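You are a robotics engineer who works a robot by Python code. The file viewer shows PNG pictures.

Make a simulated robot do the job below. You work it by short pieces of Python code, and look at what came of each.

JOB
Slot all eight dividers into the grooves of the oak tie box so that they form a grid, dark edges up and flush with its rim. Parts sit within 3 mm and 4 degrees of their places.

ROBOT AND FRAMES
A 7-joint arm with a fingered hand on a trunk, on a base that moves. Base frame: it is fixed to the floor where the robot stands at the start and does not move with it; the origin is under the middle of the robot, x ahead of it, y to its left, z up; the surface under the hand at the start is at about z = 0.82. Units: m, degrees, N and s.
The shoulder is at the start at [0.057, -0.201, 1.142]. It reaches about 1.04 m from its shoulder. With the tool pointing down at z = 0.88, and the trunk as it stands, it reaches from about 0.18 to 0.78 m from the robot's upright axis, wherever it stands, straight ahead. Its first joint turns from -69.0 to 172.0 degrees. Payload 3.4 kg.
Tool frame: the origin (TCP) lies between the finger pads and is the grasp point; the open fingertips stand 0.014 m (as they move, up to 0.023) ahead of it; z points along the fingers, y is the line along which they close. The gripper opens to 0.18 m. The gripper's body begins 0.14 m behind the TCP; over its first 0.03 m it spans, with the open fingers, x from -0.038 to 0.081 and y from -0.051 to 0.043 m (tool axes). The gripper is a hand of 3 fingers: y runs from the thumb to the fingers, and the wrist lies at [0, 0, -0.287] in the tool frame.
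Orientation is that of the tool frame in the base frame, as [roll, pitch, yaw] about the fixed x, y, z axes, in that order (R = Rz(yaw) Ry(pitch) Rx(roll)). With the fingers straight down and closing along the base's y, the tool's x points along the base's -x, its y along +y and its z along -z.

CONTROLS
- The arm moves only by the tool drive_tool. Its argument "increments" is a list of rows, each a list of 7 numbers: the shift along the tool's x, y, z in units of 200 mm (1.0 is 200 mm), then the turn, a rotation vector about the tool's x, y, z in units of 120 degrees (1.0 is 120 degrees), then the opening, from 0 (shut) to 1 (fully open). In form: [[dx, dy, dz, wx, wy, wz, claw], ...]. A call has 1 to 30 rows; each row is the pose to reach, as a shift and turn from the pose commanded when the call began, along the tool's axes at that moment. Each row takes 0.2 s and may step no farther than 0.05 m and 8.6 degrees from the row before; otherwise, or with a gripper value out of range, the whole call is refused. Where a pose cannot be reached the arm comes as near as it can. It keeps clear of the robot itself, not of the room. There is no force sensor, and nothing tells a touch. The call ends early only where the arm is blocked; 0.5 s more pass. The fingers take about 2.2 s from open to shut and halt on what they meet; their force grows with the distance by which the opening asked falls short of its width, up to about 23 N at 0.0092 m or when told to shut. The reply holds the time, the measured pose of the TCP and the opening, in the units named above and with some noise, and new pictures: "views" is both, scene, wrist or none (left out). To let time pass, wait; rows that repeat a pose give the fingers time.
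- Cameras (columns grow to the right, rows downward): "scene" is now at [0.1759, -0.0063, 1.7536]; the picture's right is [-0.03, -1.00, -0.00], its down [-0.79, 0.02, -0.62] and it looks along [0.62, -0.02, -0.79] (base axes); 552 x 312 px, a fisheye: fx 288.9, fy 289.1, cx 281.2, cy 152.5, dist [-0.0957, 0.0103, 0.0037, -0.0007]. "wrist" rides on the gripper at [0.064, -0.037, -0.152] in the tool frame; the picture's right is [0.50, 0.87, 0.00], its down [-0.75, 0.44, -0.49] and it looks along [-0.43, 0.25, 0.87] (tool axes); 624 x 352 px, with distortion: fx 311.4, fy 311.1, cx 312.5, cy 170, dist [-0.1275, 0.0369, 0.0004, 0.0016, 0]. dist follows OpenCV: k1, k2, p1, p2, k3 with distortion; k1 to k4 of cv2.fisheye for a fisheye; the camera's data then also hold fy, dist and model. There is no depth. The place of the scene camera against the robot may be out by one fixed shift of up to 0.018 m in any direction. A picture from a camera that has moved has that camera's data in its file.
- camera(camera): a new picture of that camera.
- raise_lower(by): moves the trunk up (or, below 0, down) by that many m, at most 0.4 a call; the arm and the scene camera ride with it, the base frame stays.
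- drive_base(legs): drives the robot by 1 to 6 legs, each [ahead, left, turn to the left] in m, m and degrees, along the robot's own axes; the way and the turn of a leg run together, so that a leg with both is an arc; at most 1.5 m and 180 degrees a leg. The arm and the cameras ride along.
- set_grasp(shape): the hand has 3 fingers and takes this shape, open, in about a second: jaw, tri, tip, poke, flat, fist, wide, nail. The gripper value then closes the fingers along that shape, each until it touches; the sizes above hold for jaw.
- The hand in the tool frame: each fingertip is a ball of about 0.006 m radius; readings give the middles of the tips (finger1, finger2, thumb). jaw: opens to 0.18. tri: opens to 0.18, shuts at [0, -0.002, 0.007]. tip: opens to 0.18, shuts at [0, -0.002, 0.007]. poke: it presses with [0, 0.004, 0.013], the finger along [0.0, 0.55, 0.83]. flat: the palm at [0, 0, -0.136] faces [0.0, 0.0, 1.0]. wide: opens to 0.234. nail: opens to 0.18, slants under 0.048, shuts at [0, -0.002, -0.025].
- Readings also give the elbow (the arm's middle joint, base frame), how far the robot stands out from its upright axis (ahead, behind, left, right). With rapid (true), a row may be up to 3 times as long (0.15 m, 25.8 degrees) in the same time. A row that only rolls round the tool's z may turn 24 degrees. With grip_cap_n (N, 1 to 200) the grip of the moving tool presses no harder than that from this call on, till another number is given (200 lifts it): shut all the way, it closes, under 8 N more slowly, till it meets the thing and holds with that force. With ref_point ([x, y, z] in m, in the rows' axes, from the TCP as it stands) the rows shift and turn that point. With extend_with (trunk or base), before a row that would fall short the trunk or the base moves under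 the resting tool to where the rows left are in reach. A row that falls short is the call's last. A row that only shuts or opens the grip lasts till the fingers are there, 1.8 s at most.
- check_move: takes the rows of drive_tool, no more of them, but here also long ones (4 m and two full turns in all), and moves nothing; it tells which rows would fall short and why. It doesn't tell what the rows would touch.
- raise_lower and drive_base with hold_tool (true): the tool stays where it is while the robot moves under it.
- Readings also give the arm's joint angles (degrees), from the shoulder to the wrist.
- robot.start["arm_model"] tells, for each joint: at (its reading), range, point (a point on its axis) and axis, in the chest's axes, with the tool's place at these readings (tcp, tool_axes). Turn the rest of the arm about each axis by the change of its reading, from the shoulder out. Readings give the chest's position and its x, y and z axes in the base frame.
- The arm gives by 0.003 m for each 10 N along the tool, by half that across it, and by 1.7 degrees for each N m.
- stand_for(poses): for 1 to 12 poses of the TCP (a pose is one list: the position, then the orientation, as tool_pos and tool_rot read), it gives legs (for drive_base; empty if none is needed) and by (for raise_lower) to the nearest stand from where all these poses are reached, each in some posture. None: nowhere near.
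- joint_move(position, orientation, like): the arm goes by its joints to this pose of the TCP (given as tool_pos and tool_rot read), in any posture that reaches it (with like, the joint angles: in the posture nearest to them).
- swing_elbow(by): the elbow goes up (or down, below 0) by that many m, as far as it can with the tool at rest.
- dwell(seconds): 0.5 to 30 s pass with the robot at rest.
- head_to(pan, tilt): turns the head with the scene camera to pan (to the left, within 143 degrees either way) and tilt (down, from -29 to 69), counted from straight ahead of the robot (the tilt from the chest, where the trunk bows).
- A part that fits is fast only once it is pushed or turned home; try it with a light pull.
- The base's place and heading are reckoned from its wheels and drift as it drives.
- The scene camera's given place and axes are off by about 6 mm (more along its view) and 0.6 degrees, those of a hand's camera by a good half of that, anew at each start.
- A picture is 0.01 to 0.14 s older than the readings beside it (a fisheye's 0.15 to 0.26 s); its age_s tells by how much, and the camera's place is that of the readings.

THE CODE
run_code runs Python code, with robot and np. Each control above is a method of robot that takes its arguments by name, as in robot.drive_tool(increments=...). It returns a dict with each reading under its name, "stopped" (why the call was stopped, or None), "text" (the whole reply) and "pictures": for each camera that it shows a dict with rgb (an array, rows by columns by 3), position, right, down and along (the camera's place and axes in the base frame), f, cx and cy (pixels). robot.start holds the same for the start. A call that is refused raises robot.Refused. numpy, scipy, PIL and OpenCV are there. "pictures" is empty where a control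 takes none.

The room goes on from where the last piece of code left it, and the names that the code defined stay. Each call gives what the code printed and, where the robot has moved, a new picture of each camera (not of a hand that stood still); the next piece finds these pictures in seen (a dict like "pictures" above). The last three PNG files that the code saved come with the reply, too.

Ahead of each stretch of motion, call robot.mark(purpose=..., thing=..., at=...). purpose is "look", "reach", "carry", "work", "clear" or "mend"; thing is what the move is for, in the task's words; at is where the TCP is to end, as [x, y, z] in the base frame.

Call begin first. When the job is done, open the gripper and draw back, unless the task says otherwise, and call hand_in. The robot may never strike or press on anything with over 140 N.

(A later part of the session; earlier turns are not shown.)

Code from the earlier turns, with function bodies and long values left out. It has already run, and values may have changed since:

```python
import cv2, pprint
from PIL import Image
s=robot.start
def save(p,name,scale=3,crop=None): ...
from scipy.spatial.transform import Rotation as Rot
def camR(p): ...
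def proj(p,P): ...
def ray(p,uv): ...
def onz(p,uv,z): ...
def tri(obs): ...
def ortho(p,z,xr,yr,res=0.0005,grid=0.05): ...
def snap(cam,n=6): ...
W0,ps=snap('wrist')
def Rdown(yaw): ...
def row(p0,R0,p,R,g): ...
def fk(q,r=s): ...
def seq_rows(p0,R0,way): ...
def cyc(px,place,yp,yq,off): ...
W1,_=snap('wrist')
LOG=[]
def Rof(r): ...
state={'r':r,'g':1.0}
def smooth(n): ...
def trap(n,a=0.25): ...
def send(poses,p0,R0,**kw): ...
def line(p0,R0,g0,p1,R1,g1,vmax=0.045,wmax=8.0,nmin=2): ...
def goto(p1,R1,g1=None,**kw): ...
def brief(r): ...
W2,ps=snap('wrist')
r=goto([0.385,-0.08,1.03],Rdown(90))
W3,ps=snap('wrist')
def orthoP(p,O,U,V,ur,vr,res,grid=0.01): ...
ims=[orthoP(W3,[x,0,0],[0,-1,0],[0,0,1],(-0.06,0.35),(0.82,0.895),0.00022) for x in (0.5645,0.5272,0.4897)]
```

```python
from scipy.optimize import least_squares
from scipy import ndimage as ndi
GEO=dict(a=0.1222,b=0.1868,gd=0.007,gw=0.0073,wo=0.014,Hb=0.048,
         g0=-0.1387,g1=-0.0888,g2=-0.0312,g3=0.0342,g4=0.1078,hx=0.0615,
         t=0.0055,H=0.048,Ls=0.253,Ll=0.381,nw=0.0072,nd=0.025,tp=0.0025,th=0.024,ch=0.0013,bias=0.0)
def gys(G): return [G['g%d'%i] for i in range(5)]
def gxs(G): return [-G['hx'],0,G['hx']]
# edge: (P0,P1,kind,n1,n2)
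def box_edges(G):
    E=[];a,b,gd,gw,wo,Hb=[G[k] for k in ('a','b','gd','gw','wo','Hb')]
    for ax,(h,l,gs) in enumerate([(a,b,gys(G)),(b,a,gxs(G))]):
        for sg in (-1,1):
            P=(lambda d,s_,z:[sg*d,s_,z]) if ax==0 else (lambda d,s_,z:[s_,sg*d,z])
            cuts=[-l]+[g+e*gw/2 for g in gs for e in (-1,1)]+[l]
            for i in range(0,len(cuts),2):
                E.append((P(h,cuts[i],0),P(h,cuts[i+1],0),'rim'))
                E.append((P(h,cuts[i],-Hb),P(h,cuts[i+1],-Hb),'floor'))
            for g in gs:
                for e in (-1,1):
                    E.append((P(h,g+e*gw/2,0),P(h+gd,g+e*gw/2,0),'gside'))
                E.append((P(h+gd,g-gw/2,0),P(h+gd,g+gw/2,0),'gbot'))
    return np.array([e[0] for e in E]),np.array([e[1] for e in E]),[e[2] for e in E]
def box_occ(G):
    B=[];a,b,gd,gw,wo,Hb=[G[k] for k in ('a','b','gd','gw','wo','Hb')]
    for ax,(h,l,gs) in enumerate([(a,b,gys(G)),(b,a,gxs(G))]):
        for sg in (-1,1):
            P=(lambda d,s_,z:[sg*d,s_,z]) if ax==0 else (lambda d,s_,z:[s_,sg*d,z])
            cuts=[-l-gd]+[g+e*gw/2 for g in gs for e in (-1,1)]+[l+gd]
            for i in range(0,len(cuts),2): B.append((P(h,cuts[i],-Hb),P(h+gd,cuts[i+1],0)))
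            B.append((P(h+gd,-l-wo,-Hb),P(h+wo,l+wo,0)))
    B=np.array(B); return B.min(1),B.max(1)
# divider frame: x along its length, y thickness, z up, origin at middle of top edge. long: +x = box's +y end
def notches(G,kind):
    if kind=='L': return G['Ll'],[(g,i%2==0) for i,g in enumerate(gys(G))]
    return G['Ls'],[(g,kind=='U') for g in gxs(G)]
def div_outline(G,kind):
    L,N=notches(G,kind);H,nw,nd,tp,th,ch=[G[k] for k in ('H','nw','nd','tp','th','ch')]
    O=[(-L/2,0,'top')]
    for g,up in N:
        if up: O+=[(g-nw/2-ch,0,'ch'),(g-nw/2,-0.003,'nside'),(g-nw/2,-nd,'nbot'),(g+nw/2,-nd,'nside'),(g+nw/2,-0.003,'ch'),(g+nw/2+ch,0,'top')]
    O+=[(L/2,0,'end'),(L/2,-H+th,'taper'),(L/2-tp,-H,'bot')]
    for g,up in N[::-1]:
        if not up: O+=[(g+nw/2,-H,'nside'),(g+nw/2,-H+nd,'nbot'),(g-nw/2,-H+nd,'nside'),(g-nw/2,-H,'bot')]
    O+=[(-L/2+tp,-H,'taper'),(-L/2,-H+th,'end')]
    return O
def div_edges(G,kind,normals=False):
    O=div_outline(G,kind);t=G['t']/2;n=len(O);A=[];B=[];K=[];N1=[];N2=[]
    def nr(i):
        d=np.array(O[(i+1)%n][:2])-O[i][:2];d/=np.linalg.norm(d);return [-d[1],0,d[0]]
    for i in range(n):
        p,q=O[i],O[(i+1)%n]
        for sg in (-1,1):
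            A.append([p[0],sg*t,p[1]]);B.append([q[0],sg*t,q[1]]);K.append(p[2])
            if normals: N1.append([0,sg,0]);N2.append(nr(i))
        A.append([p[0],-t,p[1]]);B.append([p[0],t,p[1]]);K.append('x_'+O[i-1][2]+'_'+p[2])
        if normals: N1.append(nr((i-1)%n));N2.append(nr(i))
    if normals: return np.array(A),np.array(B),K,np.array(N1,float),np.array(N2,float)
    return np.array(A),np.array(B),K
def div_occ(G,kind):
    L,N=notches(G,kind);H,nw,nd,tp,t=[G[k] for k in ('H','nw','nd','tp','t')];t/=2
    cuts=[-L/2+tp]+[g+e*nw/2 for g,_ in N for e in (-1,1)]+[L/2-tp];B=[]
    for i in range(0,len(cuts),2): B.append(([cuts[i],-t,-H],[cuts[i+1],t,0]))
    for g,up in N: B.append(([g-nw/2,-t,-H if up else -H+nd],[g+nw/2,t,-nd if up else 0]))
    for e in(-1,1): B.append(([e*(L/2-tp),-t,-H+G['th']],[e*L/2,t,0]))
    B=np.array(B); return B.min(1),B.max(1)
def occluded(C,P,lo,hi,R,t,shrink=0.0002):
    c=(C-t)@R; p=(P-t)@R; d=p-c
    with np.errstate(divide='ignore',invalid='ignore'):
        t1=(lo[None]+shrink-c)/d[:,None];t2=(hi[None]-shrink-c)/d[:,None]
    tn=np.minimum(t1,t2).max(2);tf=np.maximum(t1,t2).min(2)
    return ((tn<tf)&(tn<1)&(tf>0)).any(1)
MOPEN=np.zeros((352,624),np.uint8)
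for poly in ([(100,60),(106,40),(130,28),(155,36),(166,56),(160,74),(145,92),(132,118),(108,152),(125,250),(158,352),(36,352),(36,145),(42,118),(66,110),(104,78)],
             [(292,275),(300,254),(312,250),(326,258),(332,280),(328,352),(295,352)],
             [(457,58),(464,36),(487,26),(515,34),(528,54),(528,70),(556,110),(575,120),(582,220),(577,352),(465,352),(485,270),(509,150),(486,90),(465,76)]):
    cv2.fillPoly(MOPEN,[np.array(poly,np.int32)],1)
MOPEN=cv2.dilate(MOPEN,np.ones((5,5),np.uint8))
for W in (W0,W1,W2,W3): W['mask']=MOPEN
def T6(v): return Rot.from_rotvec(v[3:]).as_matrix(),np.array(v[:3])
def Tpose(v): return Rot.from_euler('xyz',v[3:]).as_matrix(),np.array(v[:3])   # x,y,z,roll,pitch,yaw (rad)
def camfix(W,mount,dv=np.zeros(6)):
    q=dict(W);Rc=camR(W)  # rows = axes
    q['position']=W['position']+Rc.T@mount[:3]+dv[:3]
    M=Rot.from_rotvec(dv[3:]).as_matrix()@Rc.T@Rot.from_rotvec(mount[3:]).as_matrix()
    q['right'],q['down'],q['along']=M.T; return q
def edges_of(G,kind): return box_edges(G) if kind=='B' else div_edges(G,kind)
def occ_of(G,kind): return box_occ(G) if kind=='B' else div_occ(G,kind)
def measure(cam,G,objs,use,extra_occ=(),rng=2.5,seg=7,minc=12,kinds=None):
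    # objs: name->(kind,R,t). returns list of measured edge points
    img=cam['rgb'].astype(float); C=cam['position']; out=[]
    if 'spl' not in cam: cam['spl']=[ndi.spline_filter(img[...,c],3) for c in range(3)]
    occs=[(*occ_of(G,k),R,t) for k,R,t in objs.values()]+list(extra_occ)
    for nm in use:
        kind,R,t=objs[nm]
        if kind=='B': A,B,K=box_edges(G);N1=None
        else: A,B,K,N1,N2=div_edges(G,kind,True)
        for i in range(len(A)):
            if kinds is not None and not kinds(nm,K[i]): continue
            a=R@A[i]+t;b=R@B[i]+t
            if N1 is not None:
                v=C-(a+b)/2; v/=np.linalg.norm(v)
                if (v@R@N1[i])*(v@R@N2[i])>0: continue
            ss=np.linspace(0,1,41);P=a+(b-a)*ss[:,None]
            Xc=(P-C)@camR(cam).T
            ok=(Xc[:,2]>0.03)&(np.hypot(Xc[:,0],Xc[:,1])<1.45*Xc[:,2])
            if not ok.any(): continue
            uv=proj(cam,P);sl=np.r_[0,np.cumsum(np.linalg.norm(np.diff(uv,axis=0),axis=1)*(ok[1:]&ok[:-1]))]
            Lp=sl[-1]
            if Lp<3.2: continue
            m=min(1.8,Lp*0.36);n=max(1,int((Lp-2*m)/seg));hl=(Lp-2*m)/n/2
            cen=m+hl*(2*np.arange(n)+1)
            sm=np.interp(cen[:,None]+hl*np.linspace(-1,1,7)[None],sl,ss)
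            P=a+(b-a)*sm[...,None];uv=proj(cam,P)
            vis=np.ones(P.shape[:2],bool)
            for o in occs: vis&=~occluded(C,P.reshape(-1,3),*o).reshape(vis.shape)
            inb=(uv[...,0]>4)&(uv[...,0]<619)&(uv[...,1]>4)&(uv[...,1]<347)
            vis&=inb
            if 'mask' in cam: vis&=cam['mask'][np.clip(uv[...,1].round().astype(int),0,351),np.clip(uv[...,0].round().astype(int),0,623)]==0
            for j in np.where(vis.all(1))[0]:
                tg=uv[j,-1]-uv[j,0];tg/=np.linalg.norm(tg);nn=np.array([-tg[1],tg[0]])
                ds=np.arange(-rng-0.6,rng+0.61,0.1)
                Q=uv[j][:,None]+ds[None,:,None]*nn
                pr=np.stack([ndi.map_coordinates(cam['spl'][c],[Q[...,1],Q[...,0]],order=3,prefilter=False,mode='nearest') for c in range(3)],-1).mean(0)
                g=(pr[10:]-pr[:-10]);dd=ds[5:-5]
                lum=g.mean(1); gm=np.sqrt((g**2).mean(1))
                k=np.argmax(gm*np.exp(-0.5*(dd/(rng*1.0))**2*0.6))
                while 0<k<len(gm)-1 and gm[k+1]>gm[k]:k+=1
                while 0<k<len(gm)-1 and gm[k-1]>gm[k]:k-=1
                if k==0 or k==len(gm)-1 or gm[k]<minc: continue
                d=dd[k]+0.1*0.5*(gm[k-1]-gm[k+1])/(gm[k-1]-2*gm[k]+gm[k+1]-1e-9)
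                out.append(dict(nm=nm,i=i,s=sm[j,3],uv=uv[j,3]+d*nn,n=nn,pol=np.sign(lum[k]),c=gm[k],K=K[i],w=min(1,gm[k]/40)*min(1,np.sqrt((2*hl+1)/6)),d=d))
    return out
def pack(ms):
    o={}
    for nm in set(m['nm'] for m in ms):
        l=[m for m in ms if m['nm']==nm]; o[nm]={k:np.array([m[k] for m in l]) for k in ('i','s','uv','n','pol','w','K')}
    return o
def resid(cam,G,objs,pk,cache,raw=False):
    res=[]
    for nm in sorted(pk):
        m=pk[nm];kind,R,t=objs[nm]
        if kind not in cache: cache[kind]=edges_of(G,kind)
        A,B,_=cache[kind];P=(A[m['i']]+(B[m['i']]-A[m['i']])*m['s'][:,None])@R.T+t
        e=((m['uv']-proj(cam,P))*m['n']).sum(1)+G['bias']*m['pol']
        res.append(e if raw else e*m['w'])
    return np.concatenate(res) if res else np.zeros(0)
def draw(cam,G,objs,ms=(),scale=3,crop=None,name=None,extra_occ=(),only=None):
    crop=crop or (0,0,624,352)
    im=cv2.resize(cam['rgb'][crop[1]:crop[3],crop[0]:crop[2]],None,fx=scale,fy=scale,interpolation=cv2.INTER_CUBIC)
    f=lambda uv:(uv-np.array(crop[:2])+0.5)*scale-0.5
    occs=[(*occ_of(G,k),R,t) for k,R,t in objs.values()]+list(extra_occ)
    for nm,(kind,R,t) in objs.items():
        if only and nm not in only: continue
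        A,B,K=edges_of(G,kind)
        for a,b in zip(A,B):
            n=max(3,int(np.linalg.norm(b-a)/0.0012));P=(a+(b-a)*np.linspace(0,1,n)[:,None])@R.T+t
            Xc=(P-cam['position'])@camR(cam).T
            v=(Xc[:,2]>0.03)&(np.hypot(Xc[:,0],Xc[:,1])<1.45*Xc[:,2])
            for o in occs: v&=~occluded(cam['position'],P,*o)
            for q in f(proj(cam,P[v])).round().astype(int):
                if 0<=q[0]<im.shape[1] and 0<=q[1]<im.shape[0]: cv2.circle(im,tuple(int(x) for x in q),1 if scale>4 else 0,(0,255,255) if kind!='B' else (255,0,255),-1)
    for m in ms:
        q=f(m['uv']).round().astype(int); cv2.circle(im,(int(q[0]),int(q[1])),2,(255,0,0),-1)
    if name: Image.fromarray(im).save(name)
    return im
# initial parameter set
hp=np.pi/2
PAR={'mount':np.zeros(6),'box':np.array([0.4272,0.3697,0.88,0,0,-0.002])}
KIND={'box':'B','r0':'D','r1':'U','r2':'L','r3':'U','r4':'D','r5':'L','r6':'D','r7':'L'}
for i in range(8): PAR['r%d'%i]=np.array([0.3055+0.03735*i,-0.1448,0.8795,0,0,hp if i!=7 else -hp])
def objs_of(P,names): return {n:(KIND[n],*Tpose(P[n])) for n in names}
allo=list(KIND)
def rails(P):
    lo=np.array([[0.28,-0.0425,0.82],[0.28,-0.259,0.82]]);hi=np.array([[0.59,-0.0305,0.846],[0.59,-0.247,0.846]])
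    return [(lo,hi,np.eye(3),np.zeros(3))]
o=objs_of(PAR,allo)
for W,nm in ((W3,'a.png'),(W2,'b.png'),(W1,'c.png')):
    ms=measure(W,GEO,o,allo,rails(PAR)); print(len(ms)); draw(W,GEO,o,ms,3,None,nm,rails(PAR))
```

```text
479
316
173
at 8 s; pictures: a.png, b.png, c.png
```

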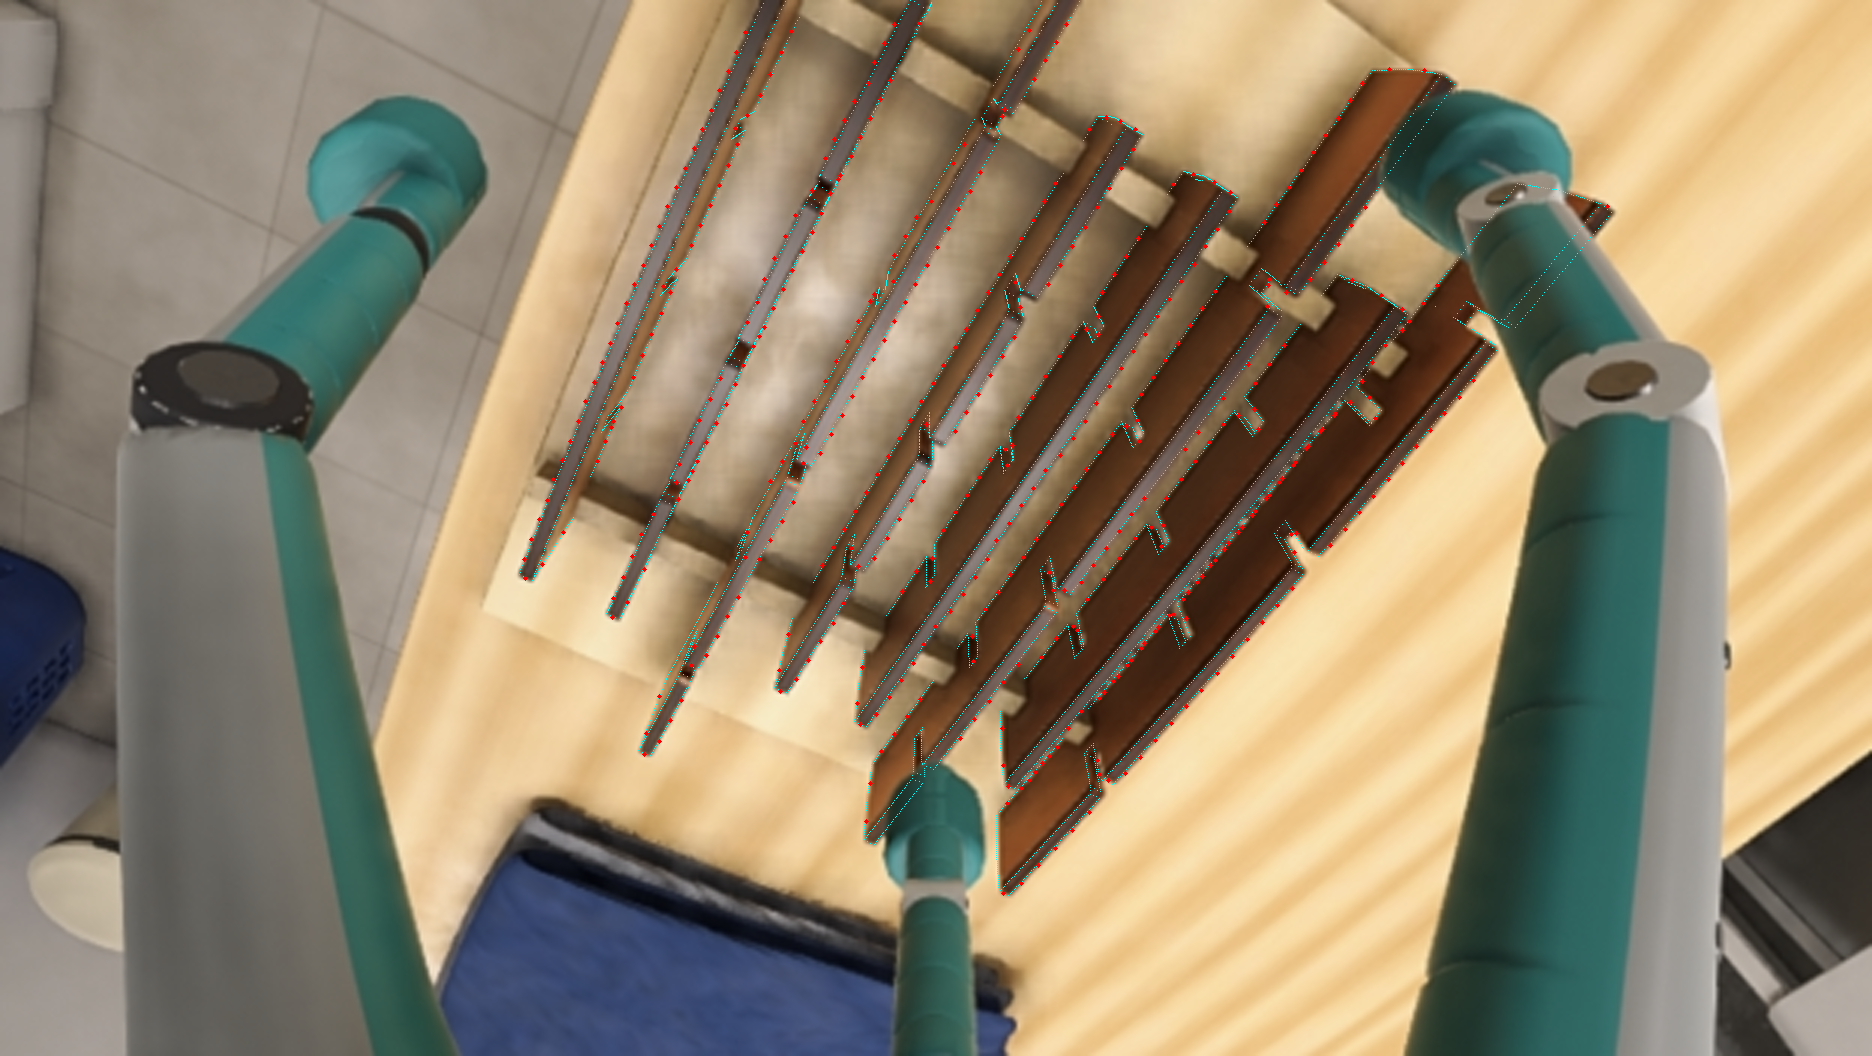

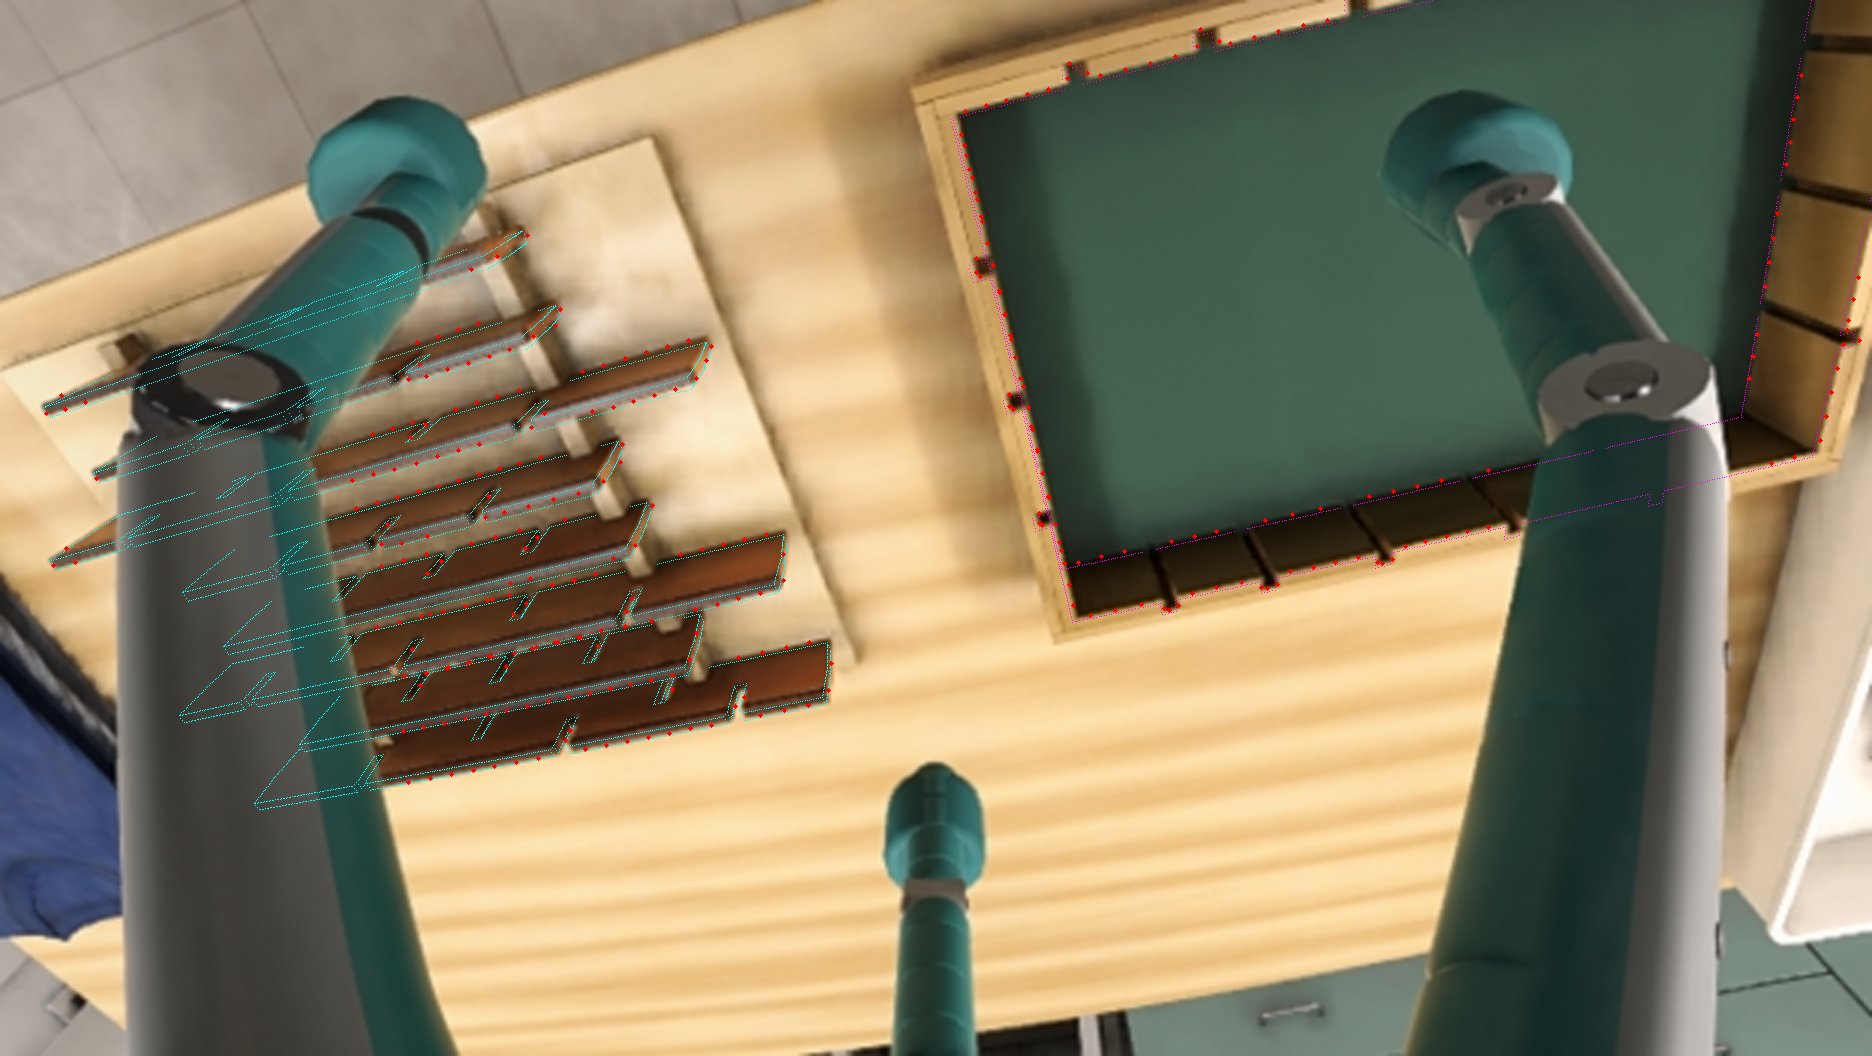

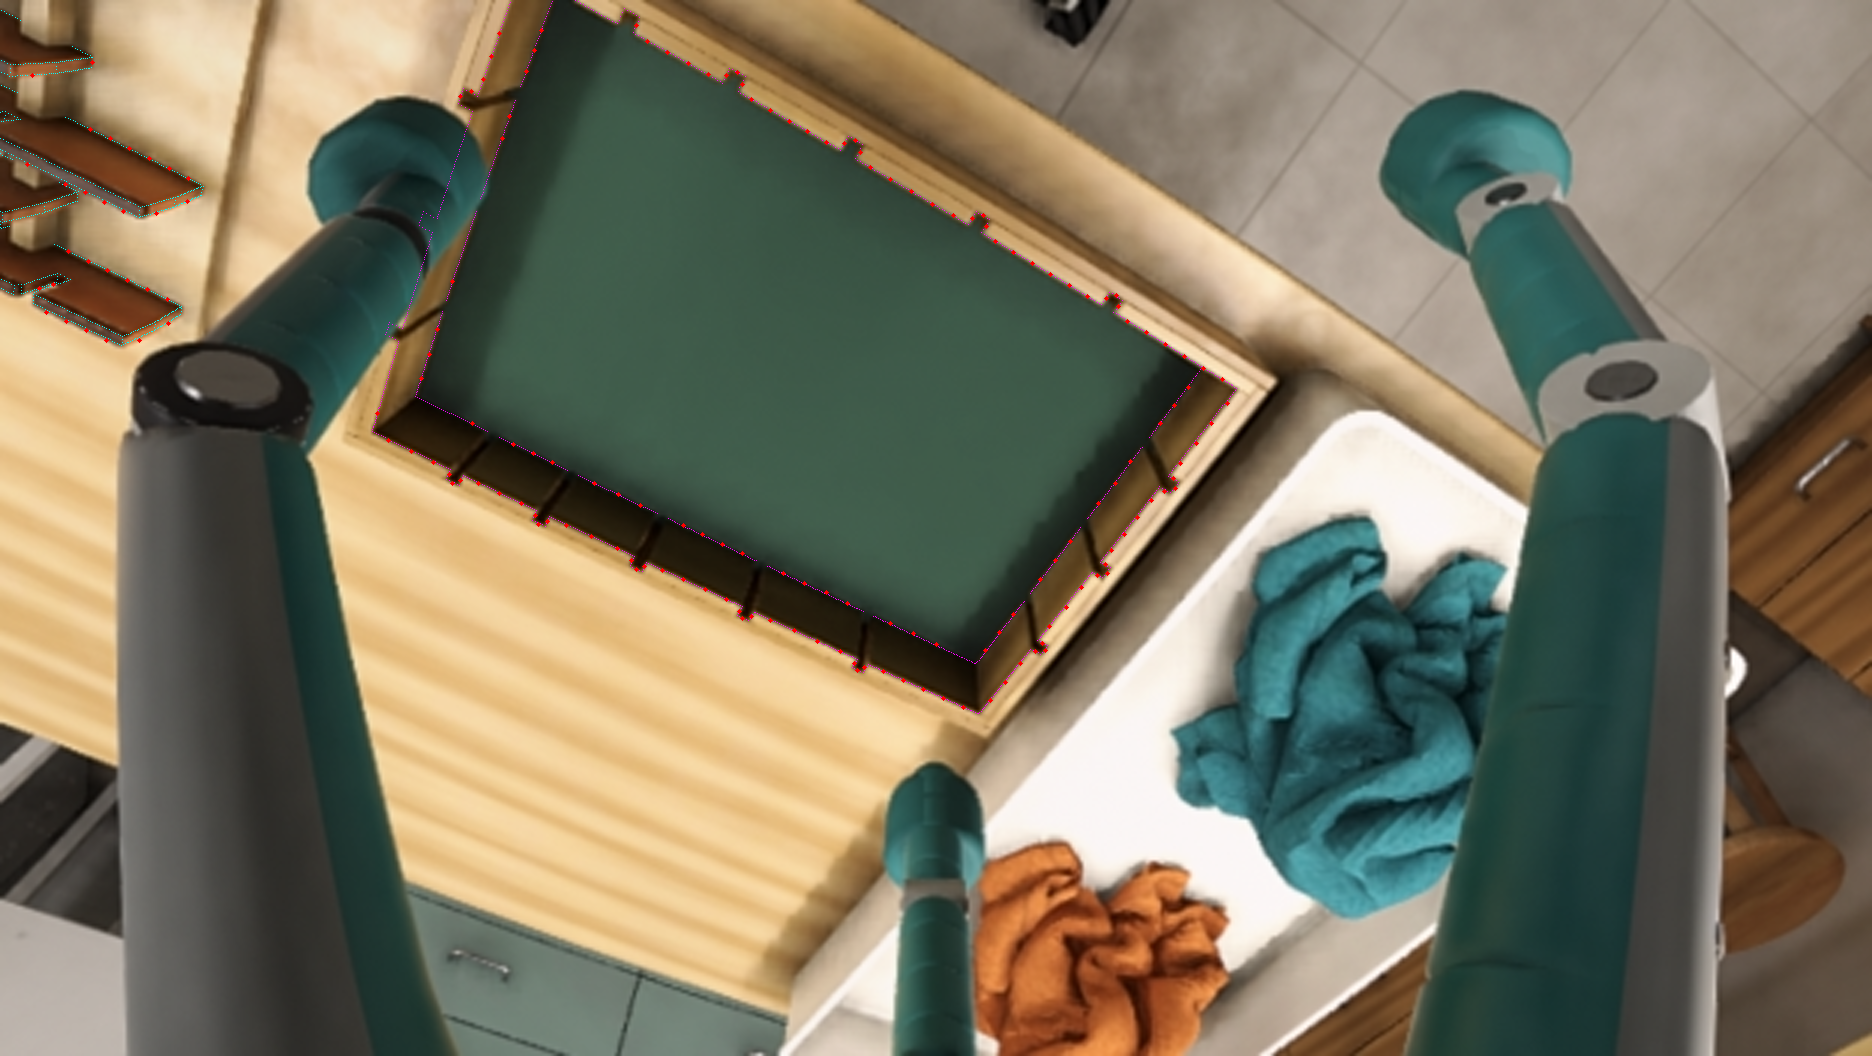

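```python
import time, copy
def solve(views,P,G,free,gfree,priors,iters=4,rngs=(3,2.5,1.8,1.5),verbose=True,fs=0.25):
    """views: list of dict(W,name,objs(fn P->objs),use,occ). free: {name:[idx]} ; priors: fn(P,G)->residuals (in px-sigma units)"""
    P=copy.deepcopy(P);G=dict(G)
    for v in views: P.setdefault(v['name'],np.zeros(6))
    keys=[(n,i) for n,ix in free.items() for i in ix]
    def unpack(x):
        Q={k:np.array(v) for k,v in P.items()};H=dict(G)
        for (n,i),val in zip(keys,x): Q[n][i]=val*1e-3
        for k,val in zip(gfree,x[len(keys):]): H[k]=val*(1e-3 if k!='bias' else 1)
        return Q,H
    x=np.array([P[n][i]*1e3 for n,i in keys]+[G[k]*(1e3 if k!='bias' else 1) for k in gfree])
    for it in range(iters):
        Q,H=unpack(x);pks=[]
        for v in views:
            cam=camfix(v['W'],Q['mount'],Q[v['name']])
            if 'spl' not in v['W']: v['W']['spl']=[ndi.spline_filter(v['W']['rgb'][...,c].astype(float),3) for c in range(3)]
            cam['spl']=v['W']['spl']
            v['ms']=measure(cam,H,v['objs'](Q,cam),v['use'],v.get('occ',()),rng=rngs[min(it,len(rngs)-1)],kinds=v.get('kinds'));pks.append(pack(v['ms']))
        def f(x):
            Q,H=unpack(x);cache={};rs=[]
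            for v,pk in zip(views,pks):
                cam=camfix(v['W'],Q['mount'],Q[v['name']])
                e=resid(cam,H,v['objs'](Q,cam),pk,cache)/fs
                rs.append(np.sign(e)*np.sqrt(np.log1p(e*e)))
            return np.concatenate(rs+[priors(Q,H)])
        sol=least_squares(f,x,method='lm',x_scale=1.0,diff_step=None,max_nfev=12*(len(x)+1),xtol=1e-5,ftol=1e-5)
        x=sol.x
    Q,H=unpack(x)
    try: sd=np.sqrt(np.diag(np.linalg.inv(sol.jac.T@sol.jac)))*0.7
    except Exception: sd=np.zeros(len(x))
    SD={k:s_ for k,s_ in zip(keys+list(gfree),sd)}
    for v,pk in zip(views,pks):
        cam=camfix(v['W'],Q['mount'],Q[v['name']]); v['cam']=cam; v['o']=v['objs'](Q,cam)
        e=resid(cam,H,v['o'],pk,{},True)
        if verbose: print(v['name'],{k:len(m['i']) for k,m in pk.items()},'median|e| %.3f'%np.median(abs(e)))
    return Q,H,SD
def show(P,names,SD=None):
    for n in names:
        v=P[n]; t='%-6s %s mm  %s deg'%(n,np.round(v[:3]*1e3,2).tolist(),np.round(np.degrees(v[3:]),3).tolist())
        if SD: t+='  sd '+str([round(float(SD.get((n,i),0))*(1 if i<3 else 0.0573),2) for i in range(6)])
        print(t)
rn=['r%d'%i for i in range(8)]
views=[dict(W=W,name='v%d'%i,objs=lambda P,c:objs_of(P,allo),use=allo,occ=rails(PAR)) for i,W in enumerate((W0,W1,W2,W3))]
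d2r=np.pi/180
def pri(P,G):
    o=[P['mount']/np.r_[[0.002]*3,[0.25*d2r]*3]]
    o.append(P['v0']/np.r_[0.004,0.004,0.0007,0.1*d2r,0.1*d2r,0.4*d2r])
    for k in ('v1','v2','v3'): o.append(P[k]/np.r_[[0.0005]*3,[0.07*d2r]*3])
    for k in rn: o.append([(P[k][2]-P['r3'][2])/0.00003,P[k][3]/(1*d2r)])
    o.append([(G['th']-0.024)/0.004,(G['nd']-0.025)/0.002])
    return np.concatenate(o)
free={'mount':range(6),'box':[0,1,2,5],**{k:[0,1,2,3,5] for k in rn},**{'v%d'%i:range(6) for i in range(4)}}
gf=[k for k in GEO if k not in('wo','ch')]
t0=time.time()
P1,G1,SD=solve(views,PAR,GEO,free,gf,pri)
print(time.time()-t0)
show(P1,['mount','box']+rn+['v0','v1','v2','v3'],SD)
print({k:(round(G1[k]*1e3,2),round(float(SD.get(k,0)),2)) for k in G1})
```

```text
v0 {'r1': 4, 'r5': 52, 'r3': 31, 'r7': 53, 'box': 90, 'r4': 29, 'r2': 27, 'r6': 29} median|e| 0.071
v1 {'r5': 14, 'r7': 15, 'box': 143, 'r4': 1, 'r6': 1} median|e| 0.065
v2 {'r1': 13, 'r5': 39, 'r3': 23, 'r7': 28, 'r0': 8, 'box': 123, 'r4': 24, 'r2': 34, 'r6': 27} median|e| 0.107
v3 {'r1': 56, 'r5': 66, 'r3': 57, 'r7': 63, 'r0': 54, 'r4': 60, 'r2': 58, 'r6': 55} median|e| 0.102
25.867225885391235
mount  [-0.11, 0.34, 0.25] mm  [-0.188, 0.022, 0.11] deg  sd [0.71, 0.94, 1.27, 0.04, 0.07, 0.12]
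box    [428.55, 371.76, 880.78] mm  [0.0, 0.0, -0.275] deg  sd [1.18, 1.13, 1.77, 0.0, 0.0, 0.13]
r0     [305.34, -146.56, 877.97] mm  [0.092, 0.0, 90.088] deg  sd [0.91, 0.96, 1.73, 0.12, 0.0, 0.14]
r1     [343.07, -146.55, 877.97] mm  [-0.122, 0.0, 90.136] deg  sd [0.97, 1.0, 1.73, 0.11, 0.0, 0.14]
r2     [380.89, -146.37, 877.97] mm  [-0.048, 0.0, 90.107] deg  sd [1.04, 1.04, 1.73, 0.13, 0.0, 0.14]
r3     [418.84, -146.77, 877.97] mm  [0.038, 0.0, 90.135] deg  sd [1.12, 1.08, 1.73, 0.13, 0.0, 0.14]
r4     [456.54, -146.67, 877.97] mm  [-0.17, 0.0, 90.099] deg  sd [1.21, 1.14, 1.73, 0.15, 0.0, 0.14]
r5     [494.11, -146.5, 877.97] mm  [-0.476, 0.0, 90.098] deg  sd [1.29, 1.21, 1.73, 0.15, 0.0, 0.13]
r6     [533.45, -146.53, 877.97] mm  [1.337, 0.0, 90.112] deg  sd [1.39, 1.28, 1.73, 0.21, 0.0, 0.14]
r7     [569.45, -146.4, 877.97] mm  [1.166, 0.0, -89.907] deg  sd [1.48, 1.34, 1.73, 0.2, 0.0, 0.13]
v0     [-1.1, -0.7, -0.12] mm  [-0.051, -0.027, -0.009] deg  sd [0.83, 0.92, 0.29, 0.04, 0.05, 0.03]
v1     [-0.15, 0.12, 0.06] mm  [0.044, 0.007, -0.032] deg  sd [0.33, 0.33, 0.27, 0.04, 0.04, 0.03]
v2     [0.24, -0.29, 0.2] mm  [0.024, -0.068, -0.061] deg  sd [0.28, 0.28, 0.23, 0.03, 0.04, 0.03]
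v3     [-0.07, 0.18, -0.2] mm  [0.029, 0.071, 0.087] deg  sd [0.33, 0.33, 0.29, 0.04, 0.04, 0.03]
{'a': (np.float64(122.39), 0.35), 'b': (np.float64(187.23), 0.52), 'gd': (np.float64(7.13), 0.08), 'gw': (np.float64(7.75), 0.14), 'wo': (14.0, 0.0), 'Hb': (np.float64(49.16), 0.2), 'g0': (np.float64(-139.5), 0.4), 'g1': (np.float64(-89.77), 0.27), 'g2': (np.float64(-32.02), 0.15), 'g3': (np.float64(33.76), 0.17), 'g4': (np.float64(107.11), 0.33), 'hx': (np.float64(61.59), 0.2), 't': (np.float64(6.26), 0.08), 'H': (np.float64(49.7), 0.27), 'Ls': (np.float64(255.45), 0.77), 'Ll': (np.float64(384.57), 1.12), 'nw': (np.float64(7.85), 0.12), 'nd': (np.float64(25.92), 0.29), 'tp': (np.float64(2.61), 0.18), 'th': (np.float64(29.86), 1.94), 'ch': (1.3, 0.0), 'bias': (np.float64(53.8), 0.02)}
at 8 s; pictures: none, as the robot has not moved
```

```python
PAR,GEO=P1,G1
r=goto([0.4222,-0.1468+0.028,0.912],Rdown(90.1),0.167,nmin=11); brief(r)
W4,ps=snap('wrist'); W4['rd']=r
c=camfix(W4,PAR['mount'])
draw(c,GEO,objs_of(PAR,allo),(),3,None,'a.png',rails(PAR))
save(W4,'b.png',3)
S4,_=snap('scene'); save(S4,'c.png',8,(330,140,520,300))
```

```text
{'time_s': 10.4, 'tool_pos': [0.422, -0.1171, 0.9106], 'tool_rot': [-179.7, 0.1, 90.5], 'finger_gap': 0.0297, 'fingertips': [[0.0135, 0.0077, 0.006], [-0.0136, 0.0076, 0.0064], [-0.0004, -0.0189, 0.0049]], 'joint angles': [104.1, 81.0, -88.5, 120.8, 95.2, -97.2, 40.0], 'elbow': [0.088, -0.2639, 1.1587], 'chest position': [-0.0224, 0.3046, 1.1461], 'stopped': None}
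at 10 s; pictures: scene, wrist, a.png, b.png, c.png
```

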